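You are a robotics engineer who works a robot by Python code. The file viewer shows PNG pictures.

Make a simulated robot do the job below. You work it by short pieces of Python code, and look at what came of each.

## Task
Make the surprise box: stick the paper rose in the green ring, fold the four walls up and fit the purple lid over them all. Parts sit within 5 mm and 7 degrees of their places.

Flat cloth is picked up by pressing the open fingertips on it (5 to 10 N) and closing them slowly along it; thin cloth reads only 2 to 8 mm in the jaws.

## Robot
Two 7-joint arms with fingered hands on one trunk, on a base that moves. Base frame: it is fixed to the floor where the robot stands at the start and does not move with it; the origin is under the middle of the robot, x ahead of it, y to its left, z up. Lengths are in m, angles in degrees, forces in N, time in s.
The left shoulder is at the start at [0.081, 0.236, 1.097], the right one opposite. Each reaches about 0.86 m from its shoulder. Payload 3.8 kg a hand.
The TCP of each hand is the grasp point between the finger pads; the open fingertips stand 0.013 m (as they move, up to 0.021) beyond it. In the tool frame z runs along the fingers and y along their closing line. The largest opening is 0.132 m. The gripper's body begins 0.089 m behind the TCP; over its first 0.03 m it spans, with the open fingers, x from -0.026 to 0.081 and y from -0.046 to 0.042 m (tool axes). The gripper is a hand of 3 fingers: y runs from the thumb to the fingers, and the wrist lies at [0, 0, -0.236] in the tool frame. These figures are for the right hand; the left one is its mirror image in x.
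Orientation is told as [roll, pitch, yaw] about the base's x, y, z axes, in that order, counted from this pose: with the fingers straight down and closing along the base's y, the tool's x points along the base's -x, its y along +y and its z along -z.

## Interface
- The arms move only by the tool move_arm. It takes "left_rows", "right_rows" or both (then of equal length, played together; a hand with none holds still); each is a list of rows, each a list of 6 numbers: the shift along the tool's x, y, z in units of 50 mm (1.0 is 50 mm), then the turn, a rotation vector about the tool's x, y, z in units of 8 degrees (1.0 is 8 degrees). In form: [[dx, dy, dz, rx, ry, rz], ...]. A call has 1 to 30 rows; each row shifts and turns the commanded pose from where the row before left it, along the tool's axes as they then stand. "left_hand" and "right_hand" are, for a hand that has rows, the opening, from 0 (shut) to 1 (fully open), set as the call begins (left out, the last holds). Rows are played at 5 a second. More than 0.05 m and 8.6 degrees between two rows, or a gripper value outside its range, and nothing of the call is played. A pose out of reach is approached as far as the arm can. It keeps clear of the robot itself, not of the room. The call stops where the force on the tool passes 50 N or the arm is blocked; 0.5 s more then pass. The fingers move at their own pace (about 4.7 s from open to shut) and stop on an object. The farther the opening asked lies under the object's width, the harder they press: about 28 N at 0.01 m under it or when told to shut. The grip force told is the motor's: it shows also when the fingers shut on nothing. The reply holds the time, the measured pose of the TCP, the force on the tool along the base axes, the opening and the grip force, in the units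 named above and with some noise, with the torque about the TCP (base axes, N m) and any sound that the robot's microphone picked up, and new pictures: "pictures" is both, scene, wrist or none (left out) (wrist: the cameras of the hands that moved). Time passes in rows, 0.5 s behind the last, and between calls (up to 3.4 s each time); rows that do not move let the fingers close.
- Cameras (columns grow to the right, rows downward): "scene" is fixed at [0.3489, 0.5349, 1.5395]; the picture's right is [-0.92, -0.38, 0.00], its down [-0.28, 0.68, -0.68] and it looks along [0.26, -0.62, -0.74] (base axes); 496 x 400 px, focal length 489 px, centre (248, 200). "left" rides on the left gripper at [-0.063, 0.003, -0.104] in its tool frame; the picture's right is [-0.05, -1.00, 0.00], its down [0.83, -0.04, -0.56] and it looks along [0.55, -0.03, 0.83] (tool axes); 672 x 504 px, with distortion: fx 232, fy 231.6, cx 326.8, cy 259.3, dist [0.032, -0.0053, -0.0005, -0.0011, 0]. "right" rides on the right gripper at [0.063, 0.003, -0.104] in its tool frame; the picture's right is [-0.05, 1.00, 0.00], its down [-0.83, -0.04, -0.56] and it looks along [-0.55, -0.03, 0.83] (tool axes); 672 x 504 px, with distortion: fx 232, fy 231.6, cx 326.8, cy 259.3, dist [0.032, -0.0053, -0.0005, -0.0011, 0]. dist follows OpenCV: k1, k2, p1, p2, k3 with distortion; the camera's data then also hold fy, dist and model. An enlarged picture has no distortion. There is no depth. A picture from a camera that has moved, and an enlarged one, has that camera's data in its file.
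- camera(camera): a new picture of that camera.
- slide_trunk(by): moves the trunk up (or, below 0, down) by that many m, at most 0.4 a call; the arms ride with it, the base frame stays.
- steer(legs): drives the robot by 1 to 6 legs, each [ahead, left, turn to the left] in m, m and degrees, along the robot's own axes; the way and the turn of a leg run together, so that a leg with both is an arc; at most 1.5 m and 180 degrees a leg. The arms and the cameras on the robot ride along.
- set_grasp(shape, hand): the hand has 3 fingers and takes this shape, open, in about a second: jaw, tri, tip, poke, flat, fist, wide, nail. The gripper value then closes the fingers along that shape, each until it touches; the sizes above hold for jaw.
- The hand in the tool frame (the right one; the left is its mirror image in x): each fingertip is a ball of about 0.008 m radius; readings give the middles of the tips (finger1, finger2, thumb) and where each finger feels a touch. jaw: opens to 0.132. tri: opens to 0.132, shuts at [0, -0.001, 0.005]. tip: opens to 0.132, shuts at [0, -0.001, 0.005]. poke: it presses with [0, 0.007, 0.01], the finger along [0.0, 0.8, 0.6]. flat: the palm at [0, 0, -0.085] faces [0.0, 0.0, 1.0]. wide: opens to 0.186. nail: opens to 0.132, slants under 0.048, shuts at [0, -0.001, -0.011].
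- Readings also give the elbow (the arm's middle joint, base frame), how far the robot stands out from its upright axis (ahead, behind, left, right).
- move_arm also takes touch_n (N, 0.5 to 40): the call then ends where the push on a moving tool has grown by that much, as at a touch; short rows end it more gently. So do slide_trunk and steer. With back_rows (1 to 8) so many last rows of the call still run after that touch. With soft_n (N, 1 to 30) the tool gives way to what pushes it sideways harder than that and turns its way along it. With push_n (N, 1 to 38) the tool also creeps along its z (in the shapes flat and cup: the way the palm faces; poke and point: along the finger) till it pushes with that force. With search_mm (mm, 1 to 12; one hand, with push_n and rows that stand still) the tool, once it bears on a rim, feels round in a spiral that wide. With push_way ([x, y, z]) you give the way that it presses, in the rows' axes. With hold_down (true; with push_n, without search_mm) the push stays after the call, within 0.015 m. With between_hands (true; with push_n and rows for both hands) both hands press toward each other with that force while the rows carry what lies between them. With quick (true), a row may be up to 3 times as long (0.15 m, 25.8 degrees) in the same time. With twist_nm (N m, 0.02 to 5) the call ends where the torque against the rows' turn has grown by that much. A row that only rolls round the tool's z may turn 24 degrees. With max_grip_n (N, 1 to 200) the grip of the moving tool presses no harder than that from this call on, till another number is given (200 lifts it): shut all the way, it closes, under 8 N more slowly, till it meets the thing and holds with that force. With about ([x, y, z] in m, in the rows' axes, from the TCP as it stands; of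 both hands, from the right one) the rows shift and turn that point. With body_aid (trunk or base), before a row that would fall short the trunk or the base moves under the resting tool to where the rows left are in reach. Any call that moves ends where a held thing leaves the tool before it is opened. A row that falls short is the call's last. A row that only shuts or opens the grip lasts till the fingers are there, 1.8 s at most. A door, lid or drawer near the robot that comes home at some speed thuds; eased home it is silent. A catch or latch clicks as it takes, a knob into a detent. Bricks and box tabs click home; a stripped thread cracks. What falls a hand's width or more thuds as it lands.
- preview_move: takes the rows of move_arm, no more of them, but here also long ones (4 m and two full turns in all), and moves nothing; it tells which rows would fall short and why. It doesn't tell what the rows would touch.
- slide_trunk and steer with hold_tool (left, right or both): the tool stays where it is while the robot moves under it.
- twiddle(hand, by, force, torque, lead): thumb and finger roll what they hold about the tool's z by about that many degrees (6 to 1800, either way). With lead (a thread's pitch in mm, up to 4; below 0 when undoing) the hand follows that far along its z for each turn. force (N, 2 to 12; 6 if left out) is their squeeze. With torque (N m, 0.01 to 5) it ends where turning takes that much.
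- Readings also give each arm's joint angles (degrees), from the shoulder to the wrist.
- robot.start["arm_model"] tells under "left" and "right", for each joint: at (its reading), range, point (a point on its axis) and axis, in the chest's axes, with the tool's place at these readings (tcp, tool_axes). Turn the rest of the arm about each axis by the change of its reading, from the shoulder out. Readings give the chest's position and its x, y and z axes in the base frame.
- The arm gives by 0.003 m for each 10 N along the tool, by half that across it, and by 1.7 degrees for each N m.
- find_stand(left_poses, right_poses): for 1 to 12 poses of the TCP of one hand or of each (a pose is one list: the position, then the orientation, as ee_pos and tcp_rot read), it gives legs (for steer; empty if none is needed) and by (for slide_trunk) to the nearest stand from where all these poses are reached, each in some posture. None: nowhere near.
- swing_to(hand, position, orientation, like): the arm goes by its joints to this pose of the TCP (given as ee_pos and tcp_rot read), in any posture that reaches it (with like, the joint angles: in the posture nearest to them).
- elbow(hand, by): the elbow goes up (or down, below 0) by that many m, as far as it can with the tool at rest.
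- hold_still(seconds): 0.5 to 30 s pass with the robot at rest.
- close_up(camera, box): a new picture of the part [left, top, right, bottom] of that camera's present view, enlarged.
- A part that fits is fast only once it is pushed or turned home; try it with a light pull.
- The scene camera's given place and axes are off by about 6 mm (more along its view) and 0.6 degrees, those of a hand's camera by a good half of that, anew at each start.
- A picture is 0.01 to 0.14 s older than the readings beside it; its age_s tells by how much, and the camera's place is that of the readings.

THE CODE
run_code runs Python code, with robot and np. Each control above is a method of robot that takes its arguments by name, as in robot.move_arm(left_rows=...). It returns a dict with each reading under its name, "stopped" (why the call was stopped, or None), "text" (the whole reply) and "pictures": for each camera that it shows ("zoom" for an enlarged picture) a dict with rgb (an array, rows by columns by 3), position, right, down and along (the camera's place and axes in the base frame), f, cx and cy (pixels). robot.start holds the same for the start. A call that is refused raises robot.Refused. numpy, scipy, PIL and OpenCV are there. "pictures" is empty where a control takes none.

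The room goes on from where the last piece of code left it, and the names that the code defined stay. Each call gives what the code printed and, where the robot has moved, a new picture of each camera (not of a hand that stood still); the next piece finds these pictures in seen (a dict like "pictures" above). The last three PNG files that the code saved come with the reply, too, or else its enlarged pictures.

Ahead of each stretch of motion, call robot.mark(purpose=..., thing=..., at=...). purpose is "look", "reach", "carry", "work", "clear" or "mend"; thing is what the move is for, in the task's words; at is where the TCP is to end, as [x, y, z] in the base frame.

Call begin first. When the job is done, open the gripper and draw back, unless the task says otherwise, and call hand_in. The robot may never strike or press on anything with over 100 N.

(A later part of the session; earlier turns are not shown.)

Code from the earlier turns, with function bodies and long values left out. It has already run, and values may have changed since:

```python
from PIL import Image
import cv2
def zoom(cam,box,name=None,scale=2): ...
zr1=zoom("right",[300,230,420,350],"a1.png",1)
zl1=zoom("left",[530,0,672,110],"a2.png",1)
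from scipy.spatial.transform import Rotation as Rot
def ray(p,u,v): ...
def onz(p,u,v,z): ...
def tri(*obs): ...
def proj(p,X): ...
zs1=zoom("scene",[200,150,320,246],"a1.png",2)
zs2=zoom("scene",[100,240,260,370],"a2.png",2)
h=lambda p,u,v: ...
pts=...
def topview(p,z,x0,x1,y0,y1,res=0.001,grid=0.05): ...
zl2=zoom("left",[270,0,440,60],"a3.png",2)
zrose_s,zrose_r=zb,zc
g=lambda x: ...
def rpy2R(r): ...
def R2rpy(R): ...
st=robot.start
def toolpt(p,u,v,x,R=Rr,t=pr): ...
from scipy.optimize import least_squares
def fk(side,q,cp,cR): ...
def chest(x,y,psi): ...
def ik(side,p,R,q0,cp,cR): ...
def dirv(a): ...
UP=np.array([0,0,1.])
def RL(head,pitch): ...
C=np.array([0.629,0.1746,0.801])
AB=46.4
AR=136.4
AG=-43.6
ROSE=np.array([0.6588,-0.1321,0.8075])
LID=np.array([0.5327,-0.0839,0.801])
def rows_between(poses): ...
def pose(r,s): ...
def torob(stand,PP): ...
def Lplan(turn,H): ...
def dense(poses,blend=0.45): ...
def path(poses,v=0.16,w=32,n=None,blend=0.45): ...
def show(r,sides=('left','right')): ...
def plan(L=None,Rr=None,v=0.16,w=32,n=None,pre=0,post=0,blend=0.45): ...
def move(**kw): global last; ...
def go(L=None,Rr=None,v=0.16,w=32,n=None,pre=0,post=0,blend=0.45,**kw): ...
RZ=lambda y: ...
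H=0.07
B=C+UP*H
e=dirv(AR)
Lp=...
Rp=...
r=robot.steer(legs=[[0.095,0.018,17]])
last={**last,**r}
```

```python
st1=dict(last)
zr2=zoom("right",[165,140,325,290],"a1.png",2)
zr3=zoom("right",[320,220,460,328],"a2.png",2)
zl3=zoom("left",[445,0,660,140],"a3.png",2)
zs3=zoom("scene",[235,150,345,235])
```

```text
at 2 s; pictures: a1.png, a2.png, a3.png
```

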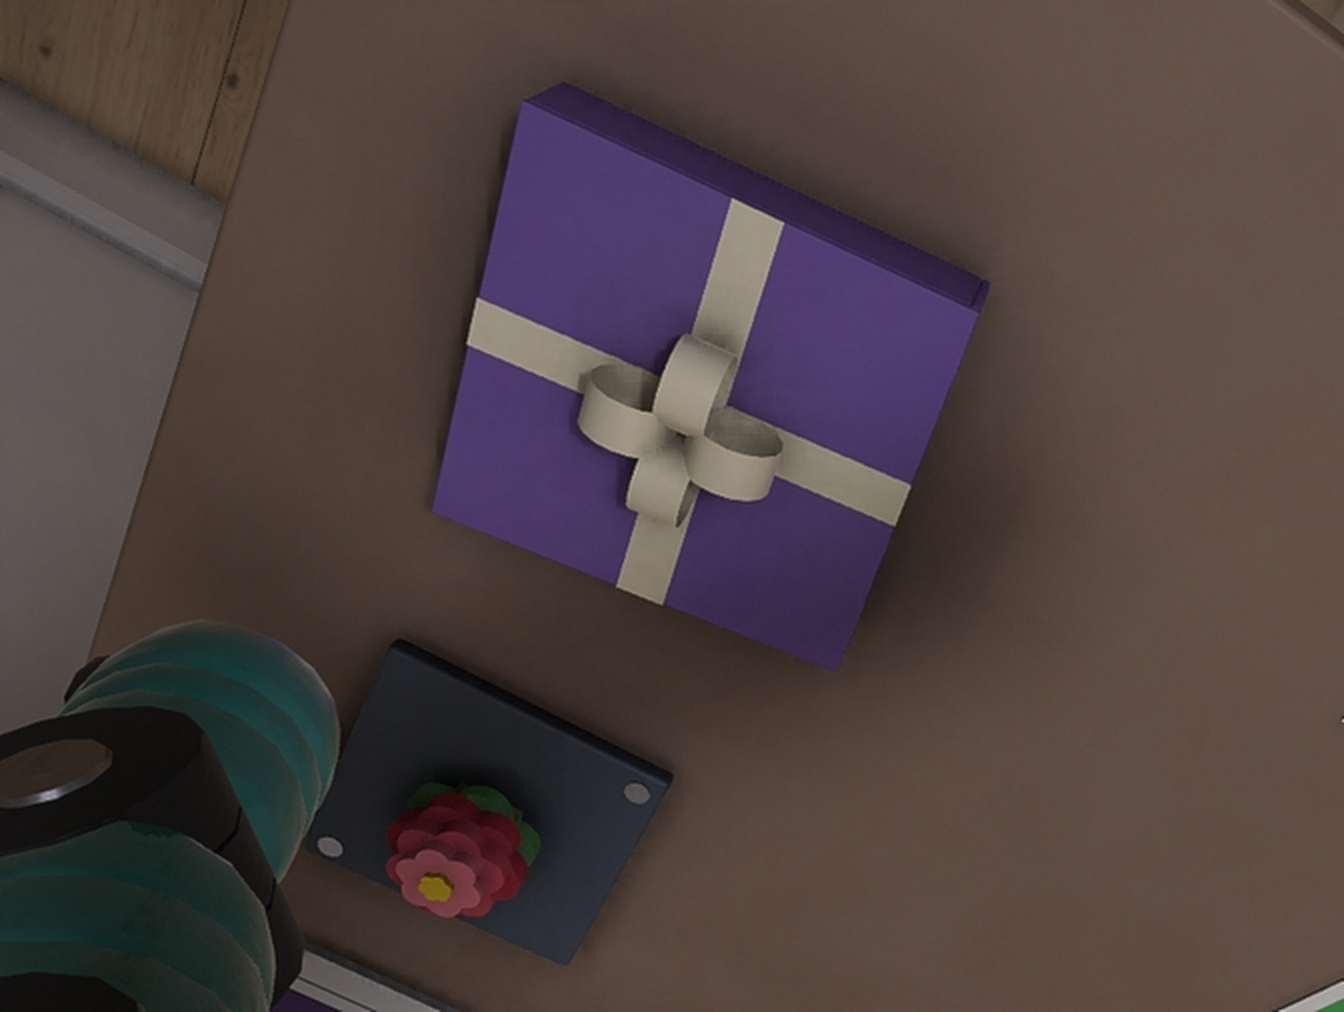

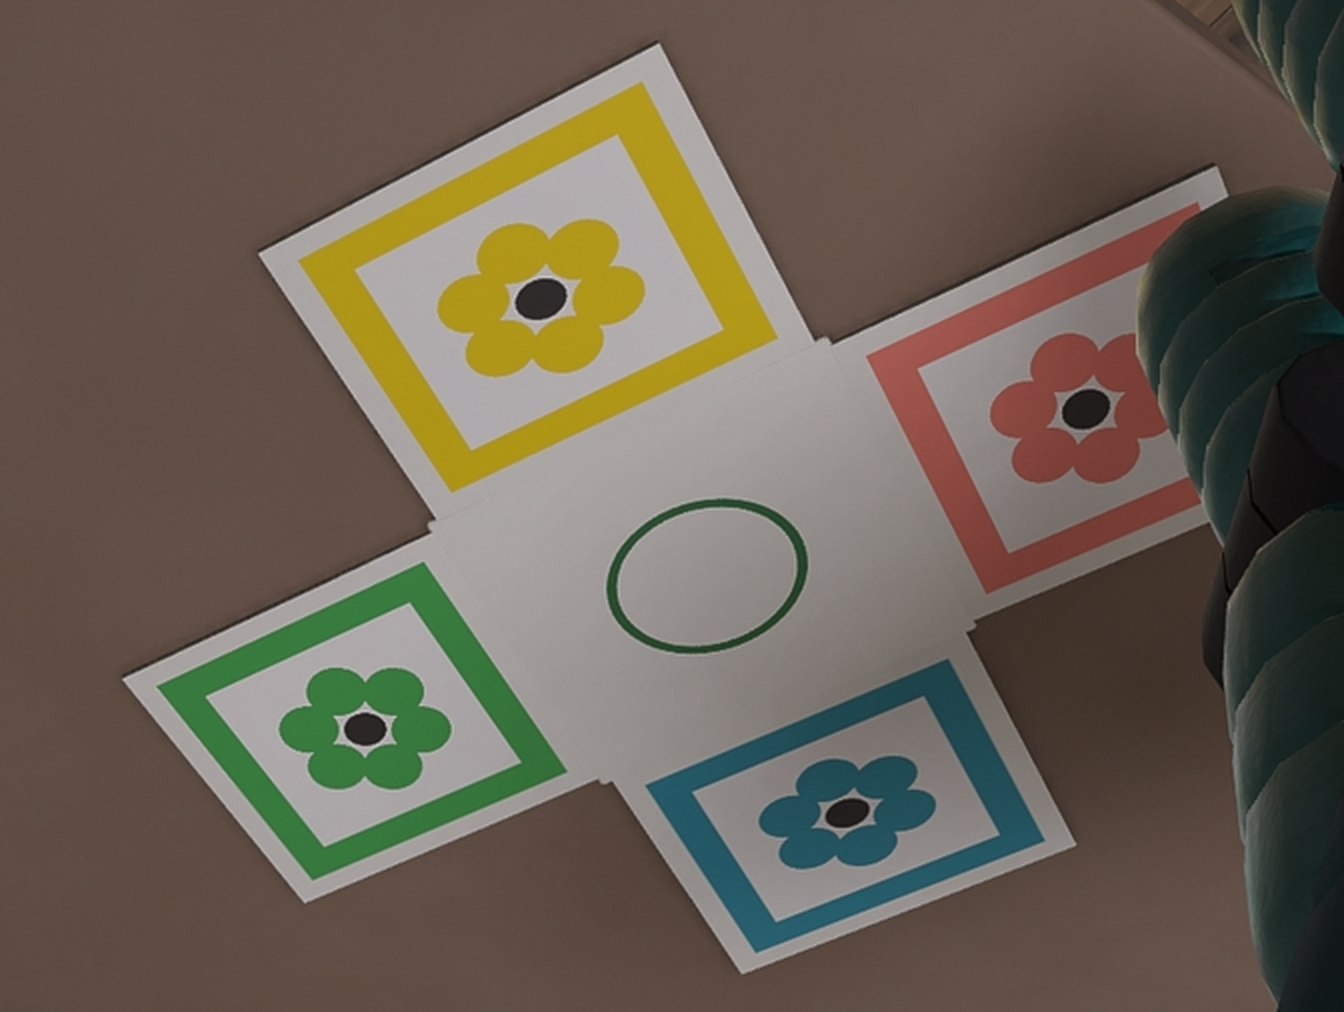

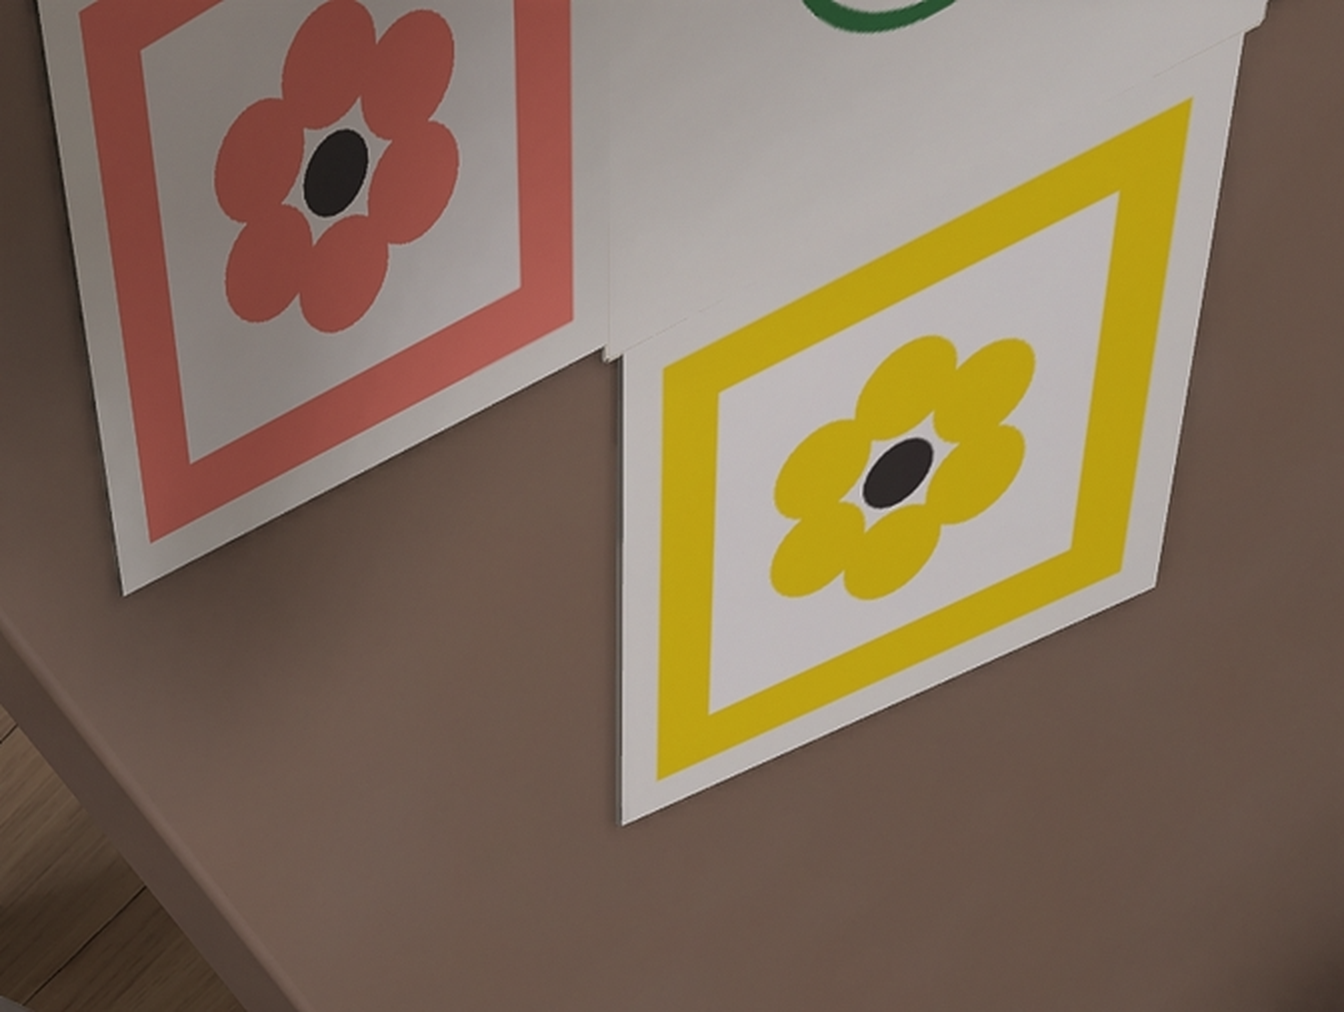

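```python
OBS=[]
def add(cam,grp,p,d,s=2):
    for k,(u,v) in d.items(): OBS.append((cam,grp,p,k,u/s,v/s))
add('scene','s',zs2,{k:v for k,v in pts.items() if k not in('ringL','ringR','ring') and not k.startswith('c_')})
add('scene','s',zs1,dict(rose=(275,150),sn=(283,346),sf=(272,119),Lfr=(619,274),Lfl=(420,497),Lnl=(750,656),Lnlb=(738,716)))
add('right','r0',zr1,dict(rose=(474,883),sn=(623,731),sf=(324,841),Lfr=(443,553),Lfl=(848,599),Lnl=(972,261),Lnlb=(945,201),Lnr=(517,203),Lnrb=(512,147),g2=(1284,805)))
add('left','l0',zl1,dict(Lnl=(243,268),Lnlb=(162,283),Lnr=(607,404),Lnrb=(497,407)),1)
add('left','l0',zl2,dict(r1=(215,94),y2=(1110,125)))
add('right','r1',zr2,dict(rose=(435,886),sn=(637,793),sf=(330,847),Lfr=(433,511),Lfl=(838,670),Lnl=(977,311),Lnlb=(990,283),Lnr=(524,101),Lnrb=(564,82)))
add('right','r1',zr3,dict(y1=(258,253),y2=(659,43),r1=(1215,166),g2=(122,679),g1=(305,903),b2=(742,974),b1=(1077,845),yc=(541,299),rc=(1086,409),gc=(365,729),bc=(847,813)))
add('left','l1',zl3,dict(r1=(124,596),y2=(622,825),y1=(1156,586),rc=(336,173),yc=(898,473)))
def corr(p,x):
    q=dict(p);M=np.array([p['right'],p['down'],p['along']]).T
    q['position']=np.array(p['position'])+M@x[:3];M2=M@Rot.from_rotvec(x[3:]).as_matrix()
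    q['right'],q['down'],q['along']=M2.T;return q
EXTRA=[]
def bundle():
    global CAL,PT
    names=sorted({o[3] for o in OBS if len({b[1] for b in OBS if b[3]==o[3]})>1});grps=sorted({o[1] for o in OBS});cams=['scene','left','right']
    X0=np.array([tri(*[(o[2],o[4],o[5]) for o in OBS if o[3]==n])[0] for n in names])
    ob=[o for o in OBS if o[3] in names]
    Ms=np.array([np.array([o[2]['right'],o[2]['down'],o[2]['along']]).T for o in ob]);Os=np.array([o[2]['position'] for o in ob])
    Dc=np.array([Ms[i].T@ray(o[2],o[4],o[5])[1] for i,o in enumerate(ob)])
    ci=[cams.index(o[0]) for o in ob];gi=[grps.index(o[1]) for o in ob];ni=[names.index(o[3]) for o in ob]
    net=[i for i,n in enumerate(names) if n in('g1','g2','y1','y2','r1','r2','b1','b2','gc','yc','rc','bc')]
    lid=[i for i,n in enumerate(names) if n in('Lfr','Lfl','Lnl','Lnr')];lb=[names.index('Lnlb'),names.index('Lnrb')]
    def un(x): return x[:18].reshape(3,6),x[18:18+6*len(grps)].reshape(-1,6),x[18+6*len(grps):].reshape(-1,3)
    def f(x):
        c,gp,X=un(x);t=c[ci]+gp[gi]
        o=Os+np.einsum('nij,nj->ni',Ms,t[:,:3]);d=np.einsum('nij,nj->ni',Ms,Rot.from_rotvec(t[:,3:]).apply(Dc))
        v=X[ni]-o;v/=np.linalg.norm(v,axis=1)[:,None]
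        sc=np.array([[.004,.004,.008,.007,.007,.007],[.002]*3+[.004]*3,[.002]*3+[.004]*3])
        sg=np.array([[.0006]*3+[.0012]*3 if not n.endswith('0') else [.002,.002,.0006,.002,.002,.002] for n in grps])
        ex=[fn(dict(zip(names,X)),dict(zip(cams,c))) for fn in EXTRA]
        return np.r_[(np.cross(v,d)/0.0006).ravel(),(c/sc).ravel(),(gp/sg).ravel(),(X[net,2]-X[net,2].mean())/.0002,(X[lid,2]-X[lid,2].mean())/.0002,(X[lb,2]-X[net,2].mean()+.0015)/.0005,np.concatenate(ex) if ex else []]
    s=least_squares(f,np.r_[np.zeros(18+6*len(grps)),X0.ravel()],loss='soft_l1',x_scale=.001)
    c,gp,X=un(s.x);CAL=dict(zip(cams,c));PT=dict(zip(names,X));print('rms',np.sqrt(np.mean(s.fun**2)));print(CAL)
    for n in PT: print(n,PT[n])
bundle()
C=np.mean([PT[k] for k in('gc','yc','rc','bc')],0);print('C',C)
```

```text
rms 0.4391362989433178
{'scene': array([ 0.0005,  0.0008, -0.0008, -0.0007, -0.001 ,  0.0026]), 'left': array([ 0.0003, -0.0004, -0.0005,  0.0018, -0.0077, -0.0004]), 'right': array([0.0013, 0.0004, 0.0004, 0.0037, 0.0009, 0.0014])}
Lfl [ 0.5865 -0.0506  0.8194]
Lfr [ 0.569  -0.1382  0.8194]
Lnl [ 0.499  -0.0334  0.8193]
Lnlb [ 0.4991 -0.0335  0.7981]
Lnr [ 0.4814 -0.1207  0.8193]
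Lnrb [ 0.4816 -0.1206  0.798 ]
b1 [0.6792 0.2812 0.7995]
b2 [0.7347 0.2282 0.7994]
bc [0.6827 0.2292 0.7994]
g1 [0.7372 0.1259 0.7994]
g2 [0.6839 0.0703 0.7994]
gc [0.685  0.1224 0.7994]
r1 [0.5239 0.2235 0.7994]
rc [0.5758 0.2269 0.7995]
rose [ 0.6604 -0.1344  0.8323]
sf [ 0.6786 -0.1717  0.8039]
sn [ 0.6428 -0.097   0.8037]
y1 [0.5815 0.068  0.7994]
y2 [0.5261 0.1212 0.7994]
yc [0.5781 0.1201 0.7994]
C [0.6304 0.1747 0.7994]
at 2 s; pictures: none, as the robot has not moved
```

```python
ROSE=np.array([0.6605,-0.1344,0.8035])
robot.mark(purpose="reach",thing="paper rose",at=[0.6605,-0.1344,0.819])
r=go(L=[(C+e*.18+UP*.09,RL(AG,38))],Rr=[(ROSE+UP*.13,RZ(-19)),(ROSE+UP*.065,RZ(-19))],right_hand=0.40)
```

```text
t 5.1 stopped: None
left [0.4991, 0.2988, 0.8895] [0.1, -52.1, -43.4] F [-0.4, 0.9, 0.0] M [-0.01, -0.03, -0.01] w 0.1321 g 0.0 
   tips [[-0.0127, 0.074, 0.0049], [0.012, 0.0737, 0.005], [0.0003, -0.0751, 0.0047]] q [46.3, 76.4, -23.8, 129.7, -99.0, 44.1, -94.4] el [0.1174, 0.5945, 1.0102]
right [0.6601, -0.1338, 0.868] [0.0, 0.0, -19.1] F [0.6, -0.5, 0.2] M [0.01, -0.02, -0.02] w 0.0514 g 0.1 
   tips [[0.0124, 0.0331, 0.0047], [-0.0124, 0.0344, 0.0052], [0.0, -0.0351, 0.0033]] q [86.0, 83.2, -57.9, 104.6, 92.8, -88.4, -11.1] el [0.4857, -0.3752, 1.1148]
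   left joints allow a turn about the tool's z of : [80.0, -270.0]
   right joints allow a turn about the tool's z of : [180.0, -160.0]
at 5 s; pictures: scene, right, left
```

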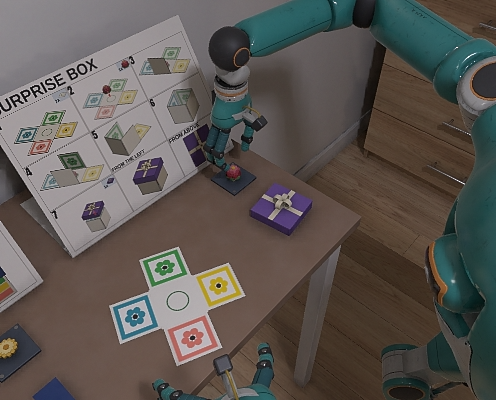

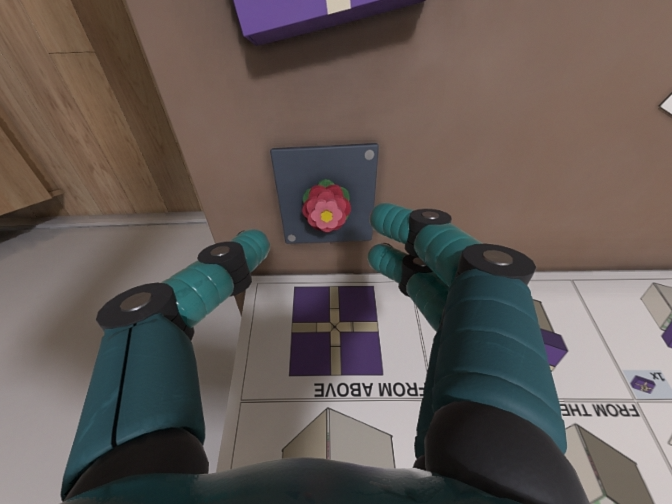

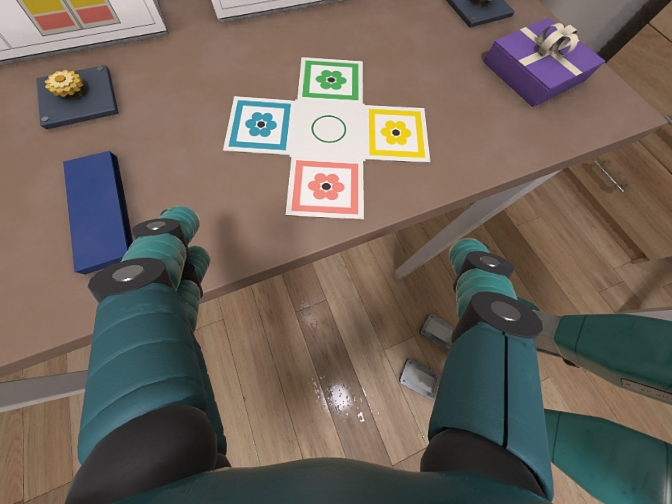

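```python
st2=dict(last);seen2=dict(seen)
zr4=zoom("right",[250,135,400,248],"a1.png",2)
zl4=zoom("left",[215,50,440,222],"a2.png",2)
zl5=zoom("left",[440,0,610,110],"a3.png",2)
```

```text
at 5 s; pictures: a1.png, a2.png, a3.png
```

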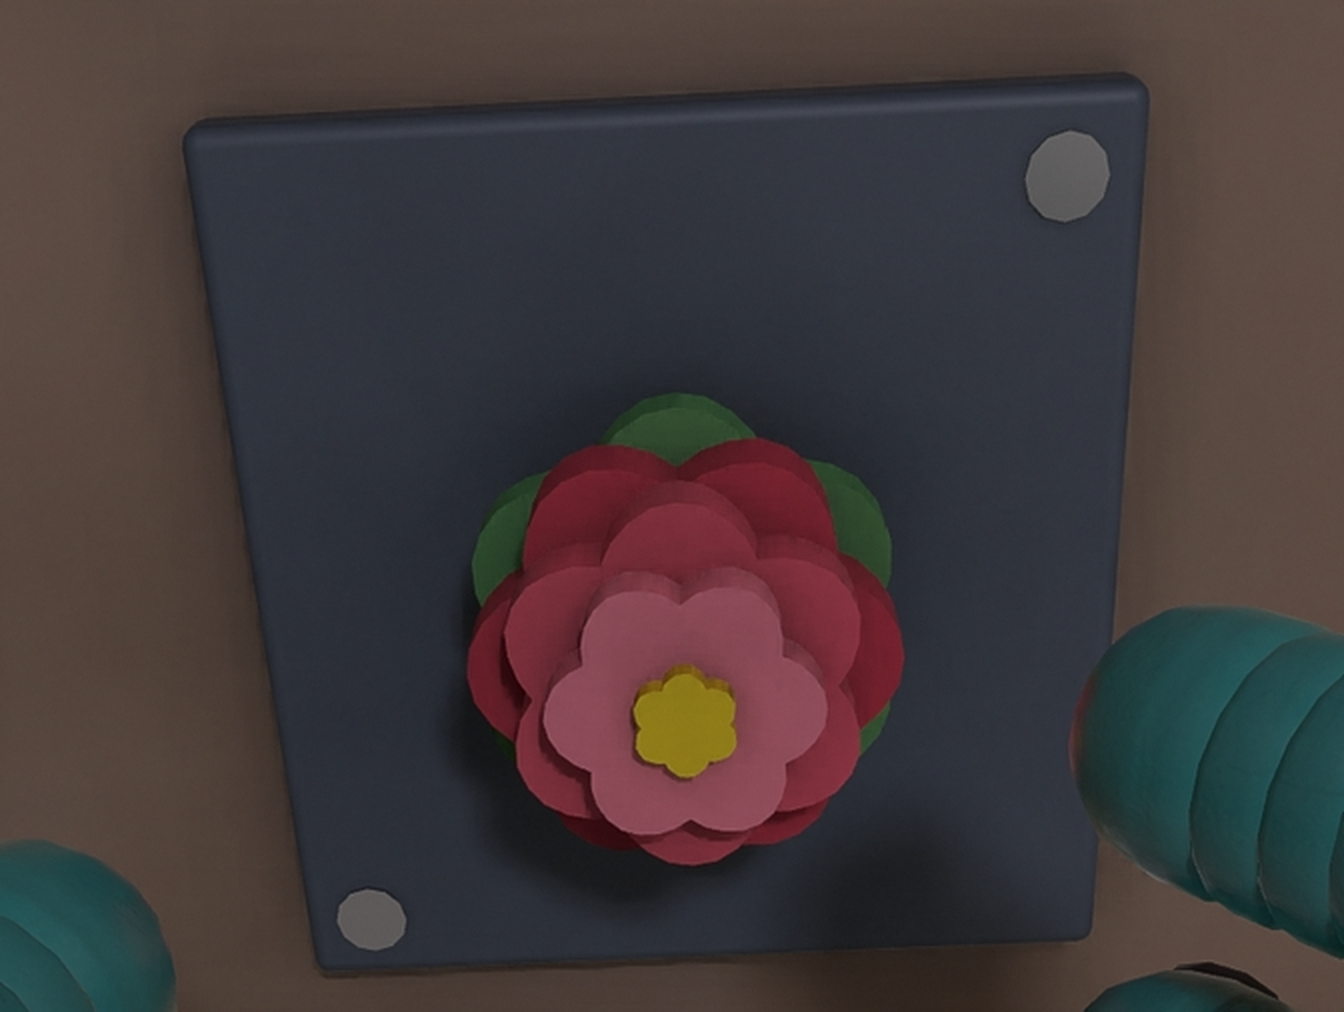

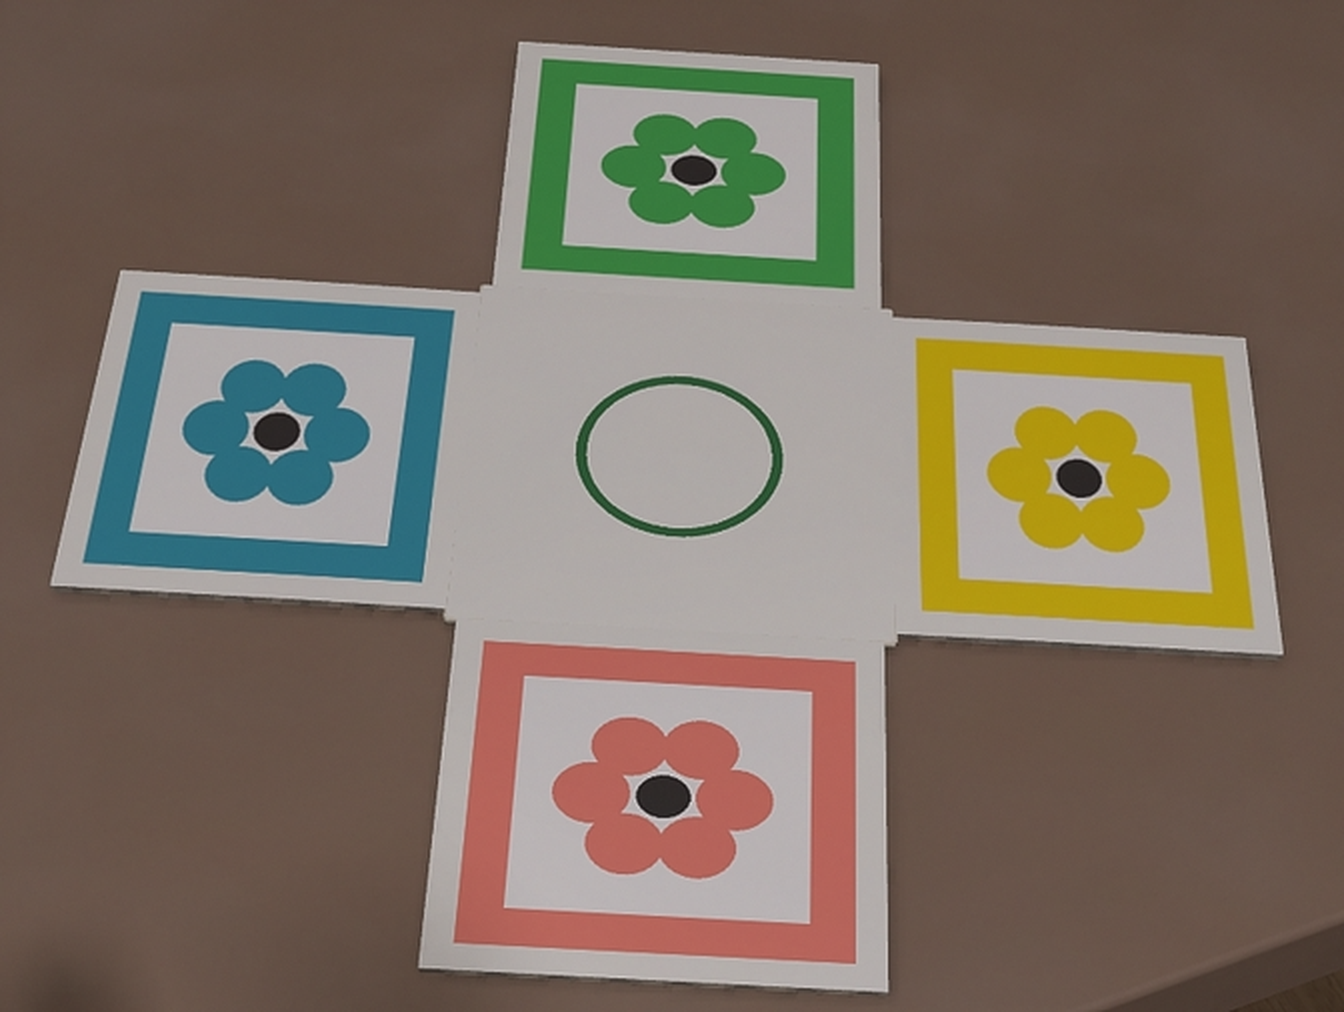

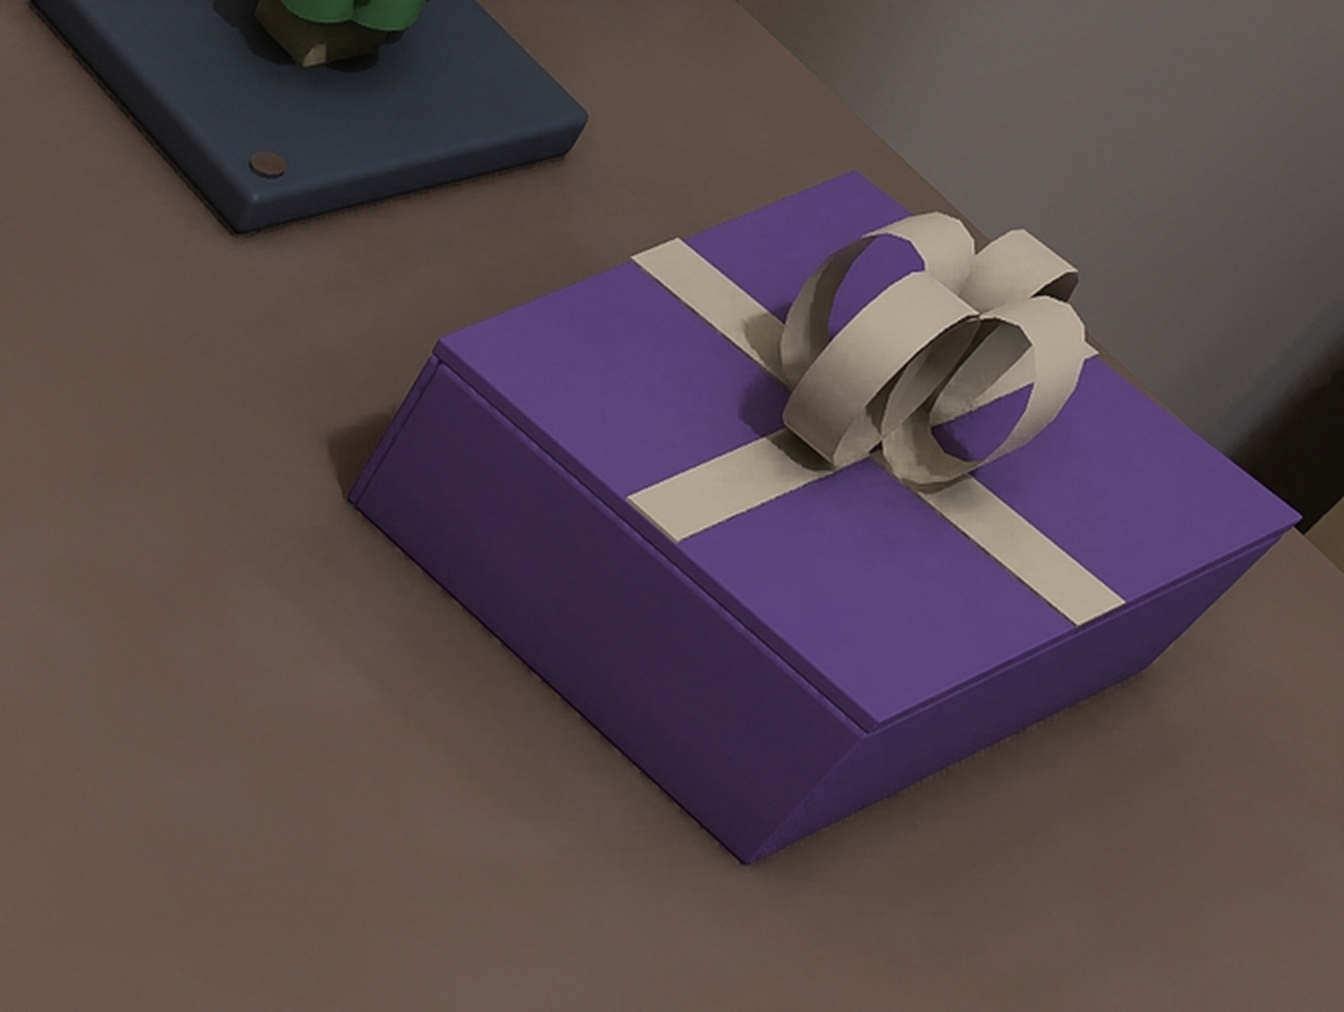

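```python
add('right','r2',zr4,dict(rose=(686,726),sn=(1067,177),sf=(372,920)))
add('left','l2',zl4,dict(g1=(519,41),g2=(879,64),y1=(1246,337),y2=(1283,653),r1=(889,991),r2=(419,966),b1=(50,584),b2=(121,270),gc=(693,170),yc=(1079,478),rc=(663,796),bc=(276,432)))
add('left','l2',zl5,dict(sn=(267,164),Lfl=(440,340),Lfr=(856,170),Lnr=(1302,517),Lnl=(878,722),Lnlb=(748,864),Lnrb=(1146,668)))
bundle()
C=np.mean([PT[k] for k in('gc','yc','rc','bc')],0);print('C',C)
cr=corr(zr4,CAL['right']);cs=corr(zrose_s,CAL['scene'])
print(onz(cr,686/2,726/2,PT['rose'][2]))
# dark red layer: top face extremes
for z in (0.814,0.816,0.818,0.820):
    a=onz(cr,468/2,667/2,z);b=onz(cr,903/2,660/2,z);print(z,(a+b)/2,np.linalg.norm(a-b))
d=PT['bc']-PT['yc'];d2=PT['rc']-PT['gc'];print(np.degrees(np.arctan2(d[1],d[0])),np.degrees(np.arctan2(d2[1],d2[0])))
pr,Rr_=pose(last,'right');cf=corr(seen2['right'],CAL['right'])
for n,u,v,x in [('th j2',137,303,.0105),('th j3',221,251,.0095),('th tip',251,249,0),('f j2',497,258,.0225),('f j3',430,215,.0215),('f tip',389,220,.0124),('f2 tip',385,258,-.0124)]:
    print(n,toolpt(cf,u,v,x,Rr_,pr))
```

```text
rms 0.4387877566497466
{'scene': array([-0.0012,  0.0014,  0.004 , -0.0015, -0.0007,  0.0022]), 'left': array([ 0.0004, -0.0019, -0.0012,  0.0008, -0.0075,  0.0002]), 'right': array([0.0039, 0.002 , 0.003 , 0.0034, 0.0019, 0.0012])}
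Lfl [ 0.5863 -0.0464  0.8219]
Lfr [ 0.5689 -0.133   0.8219]
Lnl [ 0.4999 -0.0295  0.8217]
Lnlb [ 0.4999 -0.0296  0.8006]
Lnr [ 0.4825 -0.1158  0.8218]
Lnrb [ 0.4827 -0.1157  0.8005]
b1 [0.6783 0.2821 0.8019]
b2 [0.7332 0.2296 0.8018]
bc [0.6816 0.2307 0.8018]
g1 [0.7356 0.1282 0.8019]
g2 [0.6829 0.0732 0.8018]
gc [0.6841 0.1249 0.8018]
r1 [0.5244 0.2248 0.8018]
r2 [0.5769 0.2796 0.8018]
rc [0.5758 0.2283 0.8019]
rose [ 0.6597 -0.1293  0.8345]
sf [ 0.6772 -0.1662  0.8067]
sn [ 0.6418 -0.0922  0.8065]
y1 [0.5815 0.0709 0.8018]
y2 [0.5267 0.1235 0.8018]
yc [0.5782 0.1225 0.8018]
C [0.6299 0.1766 0.8018]
[ 0.6596 -0.1292  0.8345]
0.814 [ 0.6628 -0.1305  0.814 ] 0.03407988899052606
0.816 [ 0.6621 -0.1302  0.816 ] 0.033641951759045906
0.818 [ 0.6614 -0.1299  0.818 ] 0.03320401452756576
0.82 [ 0.6606 -0.1296  0.82  ] 0.03276607729608561
46.29290096385375 136.31169225360068
th j2 [ 0.0105 -0.0545 -0.0476]
th j3 [ 0.0095 -0.0408 -0.016 ]
th tip [ 0.     -0.0348  0.001 ]
f j2 [ 0.0225  0.051  -0.0489]
f j3 [ 0.0215  0.0456 -0.0162]
f tip [0.0124 0.0345 0.0011]
f2 tip [-0.0124  0.0357  0.0057]
at 5 s; pictures: none, as the robot has not moved
```

```python
def sph(p,c,r,n=60):
    o=np.array(p['position']);v=c-o;D=np.linalg.norm(v);v/=D
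    a=np.cross(v,[0.3,0.5,0.8]);a/=np.linalg.norm(a);b=np.cross(v,a);al=np.arcsin(r/D)
    t=np.linspace(0,2*np.pi,n)
    return proj(p,o+D*(np.cos(al)*v+np.sin(al)*(np.outer(np.cos(t),a)+np.outer(np.sin(t),b))))
def over(p,polys,name,s=2,gam=0.7):
    im=np.array(Image.fromarray((255*(p['rgb']/255.)**gam).astype('u1')).resize((p['rgb'].shape[1]*s,p['rgb'].shape[0]*s),Image.LANCZOS))
    for pl,col in polys: cv2.polylines(im,[np.round((np.array(pl)*s-.5)*16).astype(np.int32)],False,col,1,cv2.LINE_AA,4)
    Image.fromarray(im).save(name)
def tips(r,s):
    p,R=pose(r,s);return [p+R@np.array(t) for t in r[s+'_fingertips']]
zt=zoom("right",[200,160,460,330])
over(zt,[(sph(zt,t,.008),(255,255,0)) for t in tips(last,'right')]+[(sph(corr(zt,CAL['right']),t,.008),(255,0,0)) for t in tips(last,'right')],'a1.png')
ztl=zoom("left",[120,150,530,350])
over(ztl,[(sph(ztl,t,.008),(255,255,0)) for t in tips(last,'left')]+[(sph(corr(ztl,CAL['left']),t,.008),(255,0,0)) for t in tips(last,'left')],'a2.png')
zts=zoom("scene",[185,115,285,195])
over(zts,[(sph(zts,t,.008),(255,255,0)) for t in tips(last,'right')]+[(sph(corr(zts,CAL['scene']),t,.008),(255,0,0)) for t in tips(last,'right')],'a3.png')
```

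```text
at 5 s; pictures: a1.png, a2.png, a3.png
```

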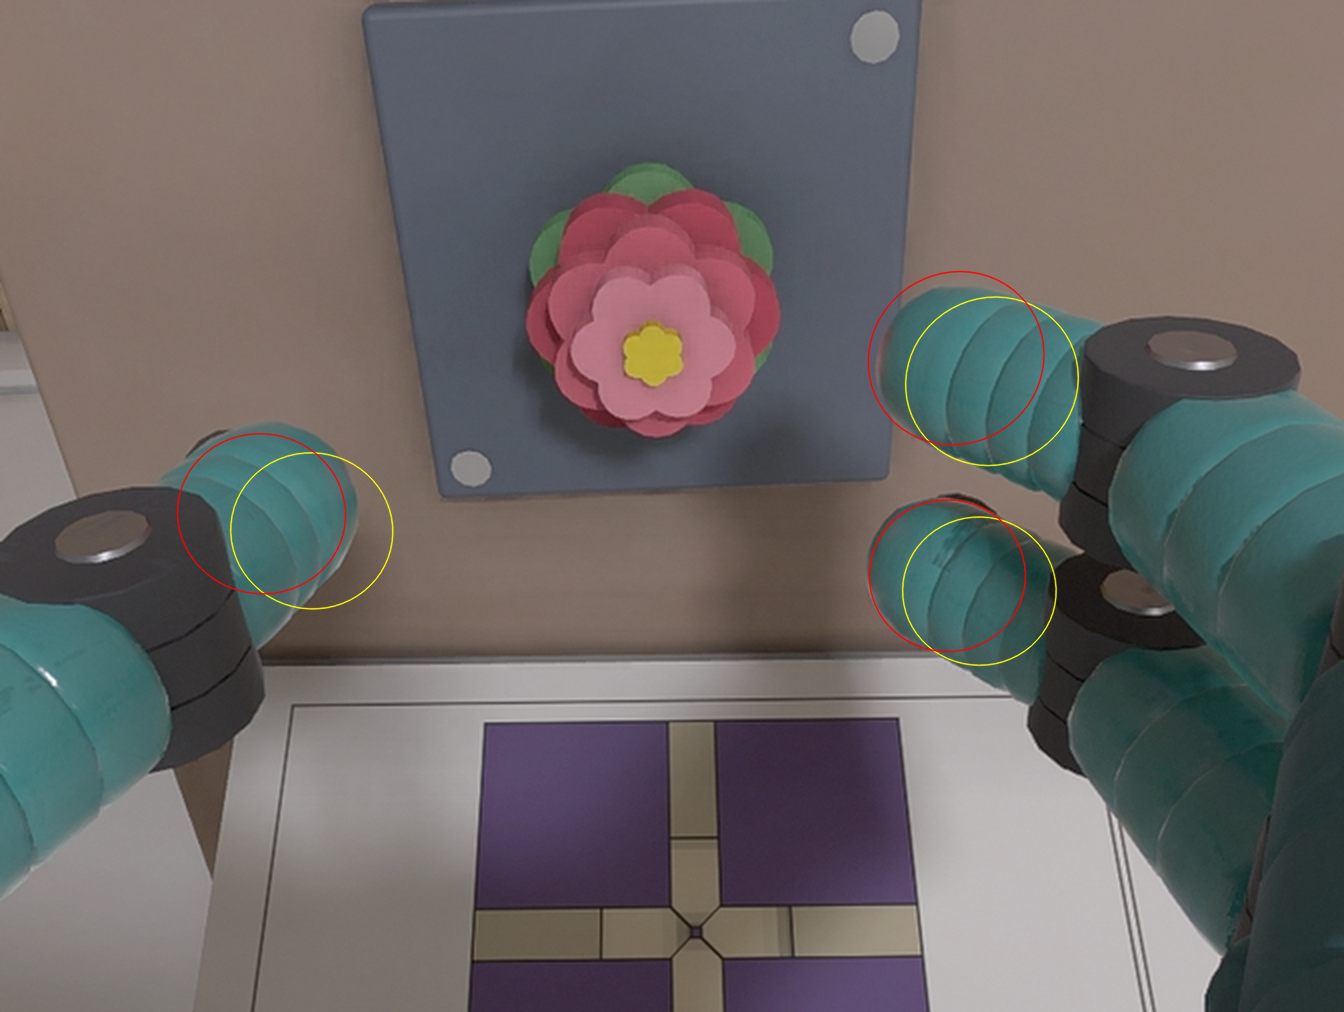

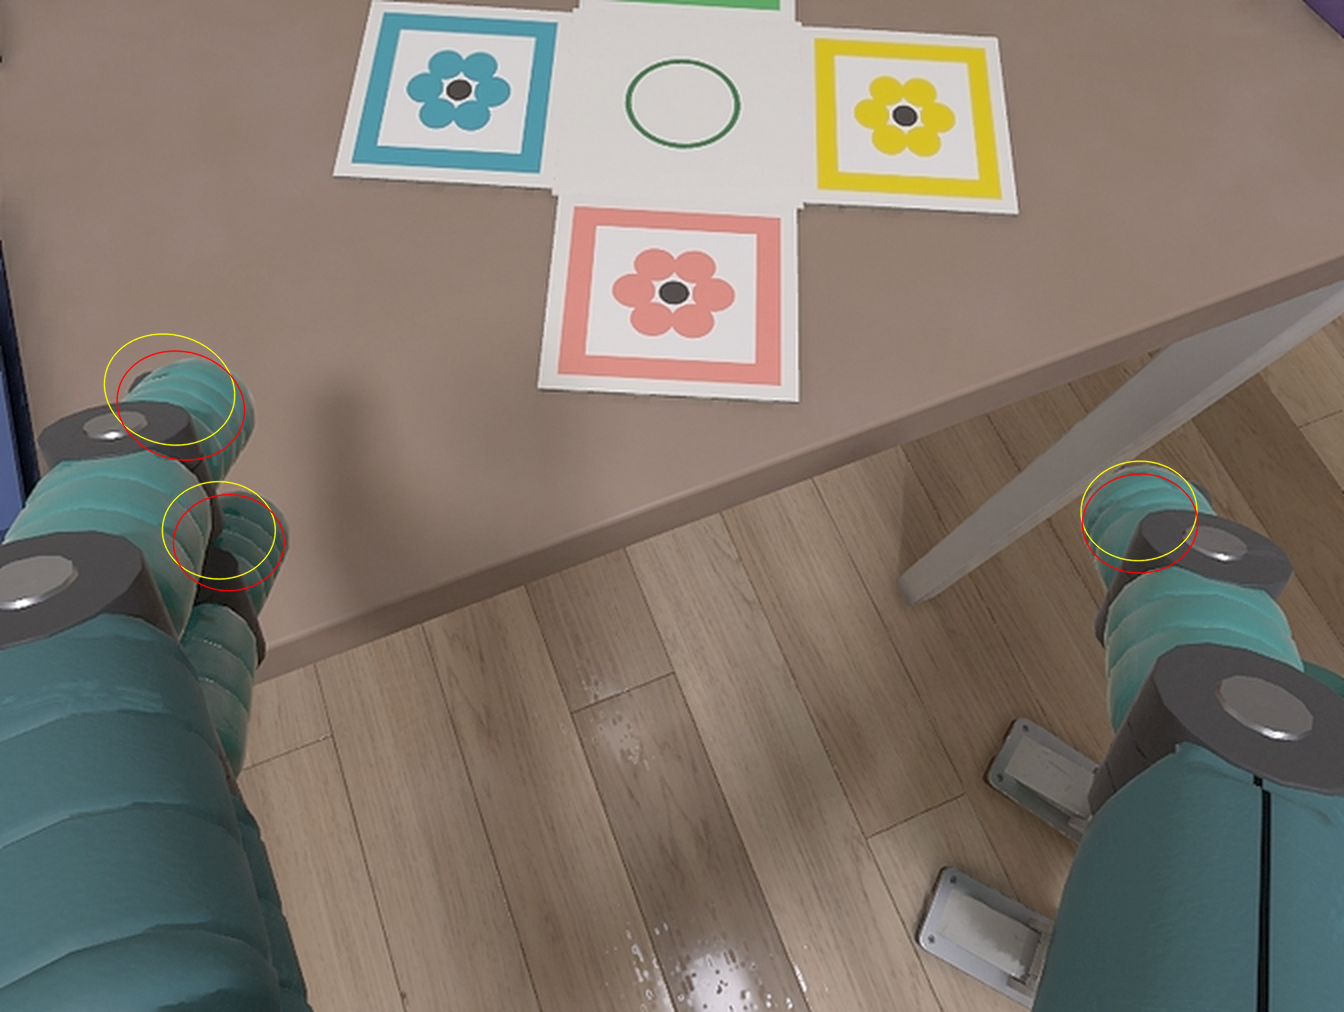

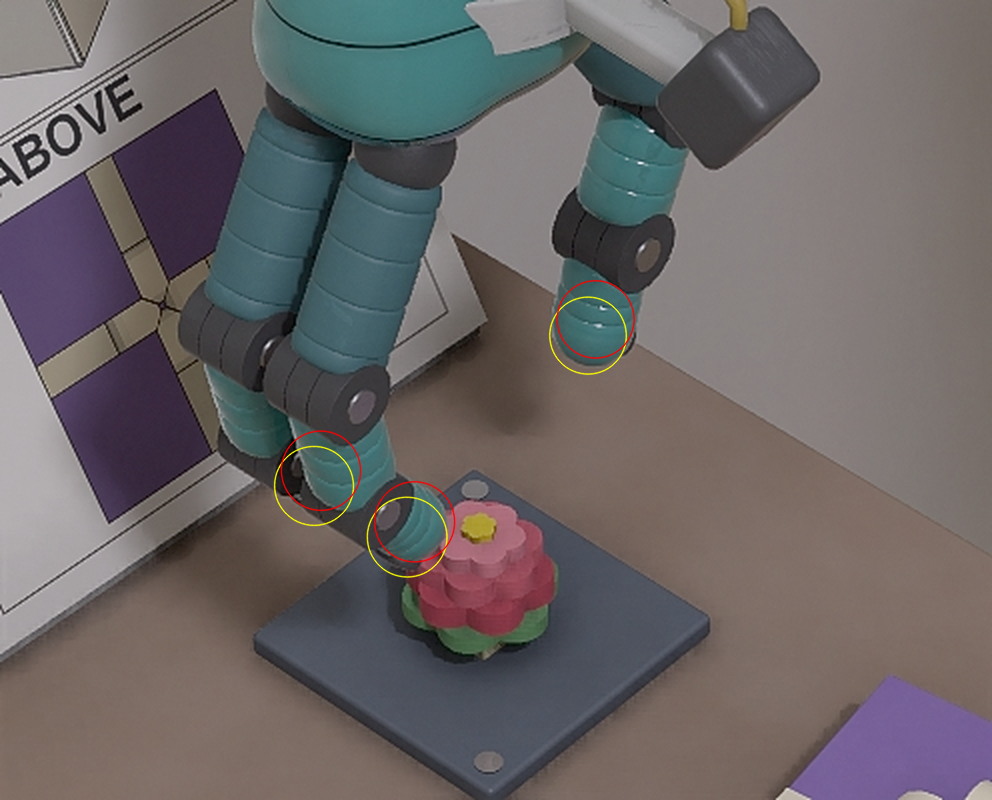

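```python
ROSE=np.array([0.6597,-0.1297,0.806]);AB=46.3;AR=136.3;AG=-43.7;AY=-133.7;e=dirv(AR)
G=ROSE-dirv(71)*0.001+UP*0.017
robot.mark(purpose="reach",thing="paper rose",at=list(map(float,G)))
r=go(Rr=[(G+UP*.025,RZ(-19)),(G,RZ(-19))],v=0.07,right_hand=0.33)
if r['stopped'] is None and abs(r['right_wrist_force'][2])<3:
    r=move(right_rows=[[0.]*6]*4,right_hand=0.0,max_grip_n=10)
```

```text
t 6.5 stopped: None
right [0.661, -0.1309, 0.8236] [0.1, -0.1, -19.1] F [-0.9, -0.1, -0.2] M [-0.02, -0.02, -0.03] w 0.0445 g 0.2 
   tips [[0.0117, 0.0298, 0.0046], [-0.0124, 0.0303, 0.0042], [-0.0001, -0.0299, 0.0039]] q [81.9, 80.8, -59.5, 104.0, 88.7, -83.9, -10.6] el [0.4875, -0.3741, 1.0939]
   right joints allow a turn about the tool's z of : [180.0, -160.0]
t 8.5 stopped: None
right [0.661, -0.131, 0.8238] [0.1, -0.1, -19.1] F [-0.1, 0.4, -1.6] M [-0.01, -0.01, 0.0] w 0.0258 g 7.2 
   tips [[0.012, 0.0203, 0.0045], [-0.0122, 0.0185, 0.0054], [-0.0001, -0.0216, 0.0045]] q [81.9, 80.8, -59.4, 104.0, 88.7, -83.9, -10.6] el [0.4875, -0.3741, 1.0939]
   left_mean force : [-0.06, 0.02, 0.15]
   right_mean force : [0.24, 0.3, 0.13]
   right_touch : [[0.01, 0.0151, 0.0051], [-0.0067, 0.0141, 0.0049], [0.0024, -0.0151, 0.0033]]
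   right joints allow a turn about the tool's z of : [180.0, -160.0]
at 9 s; pictures: scene, right
```

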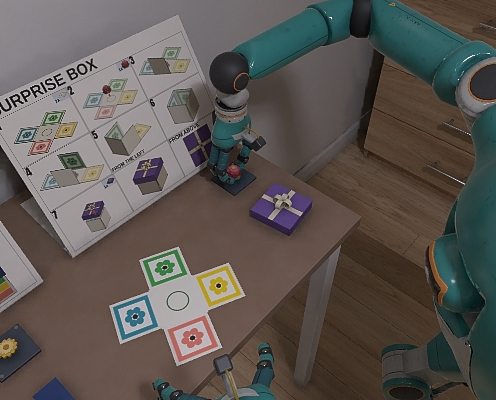

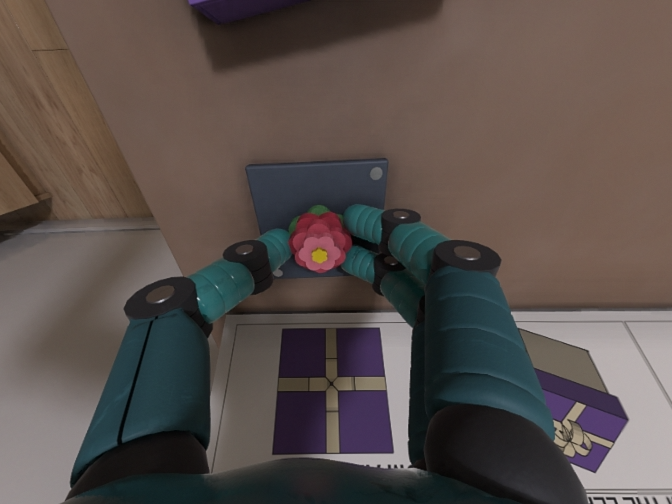

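```python
def yellow(p):
    a=p['rgb'].astype(int);m=((a[...,0]>110)&(a[...,1]>0.72*a[...,0])&(a[...,2]<0.4*a[...,0])).astype('u1')
    n,l,s_,c=cv2.connectedComponentsWithStats(m);i=1+np.argmin(np.linalg.norm(c[1:]-np.array(m.shape[::-1])/2,axis=1)+1e4*(s_[1:,4]<100));return c[i]+.5
st3=dict(last);zg=zoom("right",[265,190,375,280],"a1.png",1)
pr,Rr_=pose(last,'right');u,v=yellow(zg);X=onz(corr(zg,CAL['right']),u,v,0.8338);print(u,v,X,Rr_.T@(X-pr))
off=Rr_.T@(X-pr);off[2]=0
T=C-RZ(AG)@off+UP*0.0178
robot.mark(purpose="carry",thing="paper rose",at=list(map(float,T)))
r=go(Rr=[(pr+UP*.075,RZ(-19)),(T+UP*.075,RZ(AG)),(T+UP*.015,RZ(AG))],v=0.15,blend=0.6)
zg2=zoom("right",[265,190,375,280]);print(yellow(zg2))
zg3=zoom("left",[265,60,395,175],"a2.png",2)
```

```text
333.0908427581175 368.56256840569137 [ 0.6589 -0.1279  0.8338] [ 0.003   0.0023 -0.01  ]
t 12.1 stopped: None
right [0.6283, 0.1743, 0.8332] [0.0, 0.1, -43.5] F [-0.1, 0.1, 1.2] M [0.02, -0.01, 0.0] w 0.0258 g 7.2 
   tips [[0.012, 0.0203, 0.0045], [-0.0122, 0.0185, 0.0054], [-0.0001, -0.0216, 0.0045]] q [102.8, 34.9, -67.1, 77.7, 82.4, -92.2, 34.8] el [0.5554, -0.1161, 1.0616]
   right_touch : [[0.01, 0.0153, 0.0055], [-0.007, 0.0137, 0.0047], [0.0024, -0.0146, 0.0046]]
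   right joints allow a turn about the tool's z of : [140.0, -200.0]
[332.3425 370.2335]
at 12 s; pictures: scene, right, a1.png, a2.png
```

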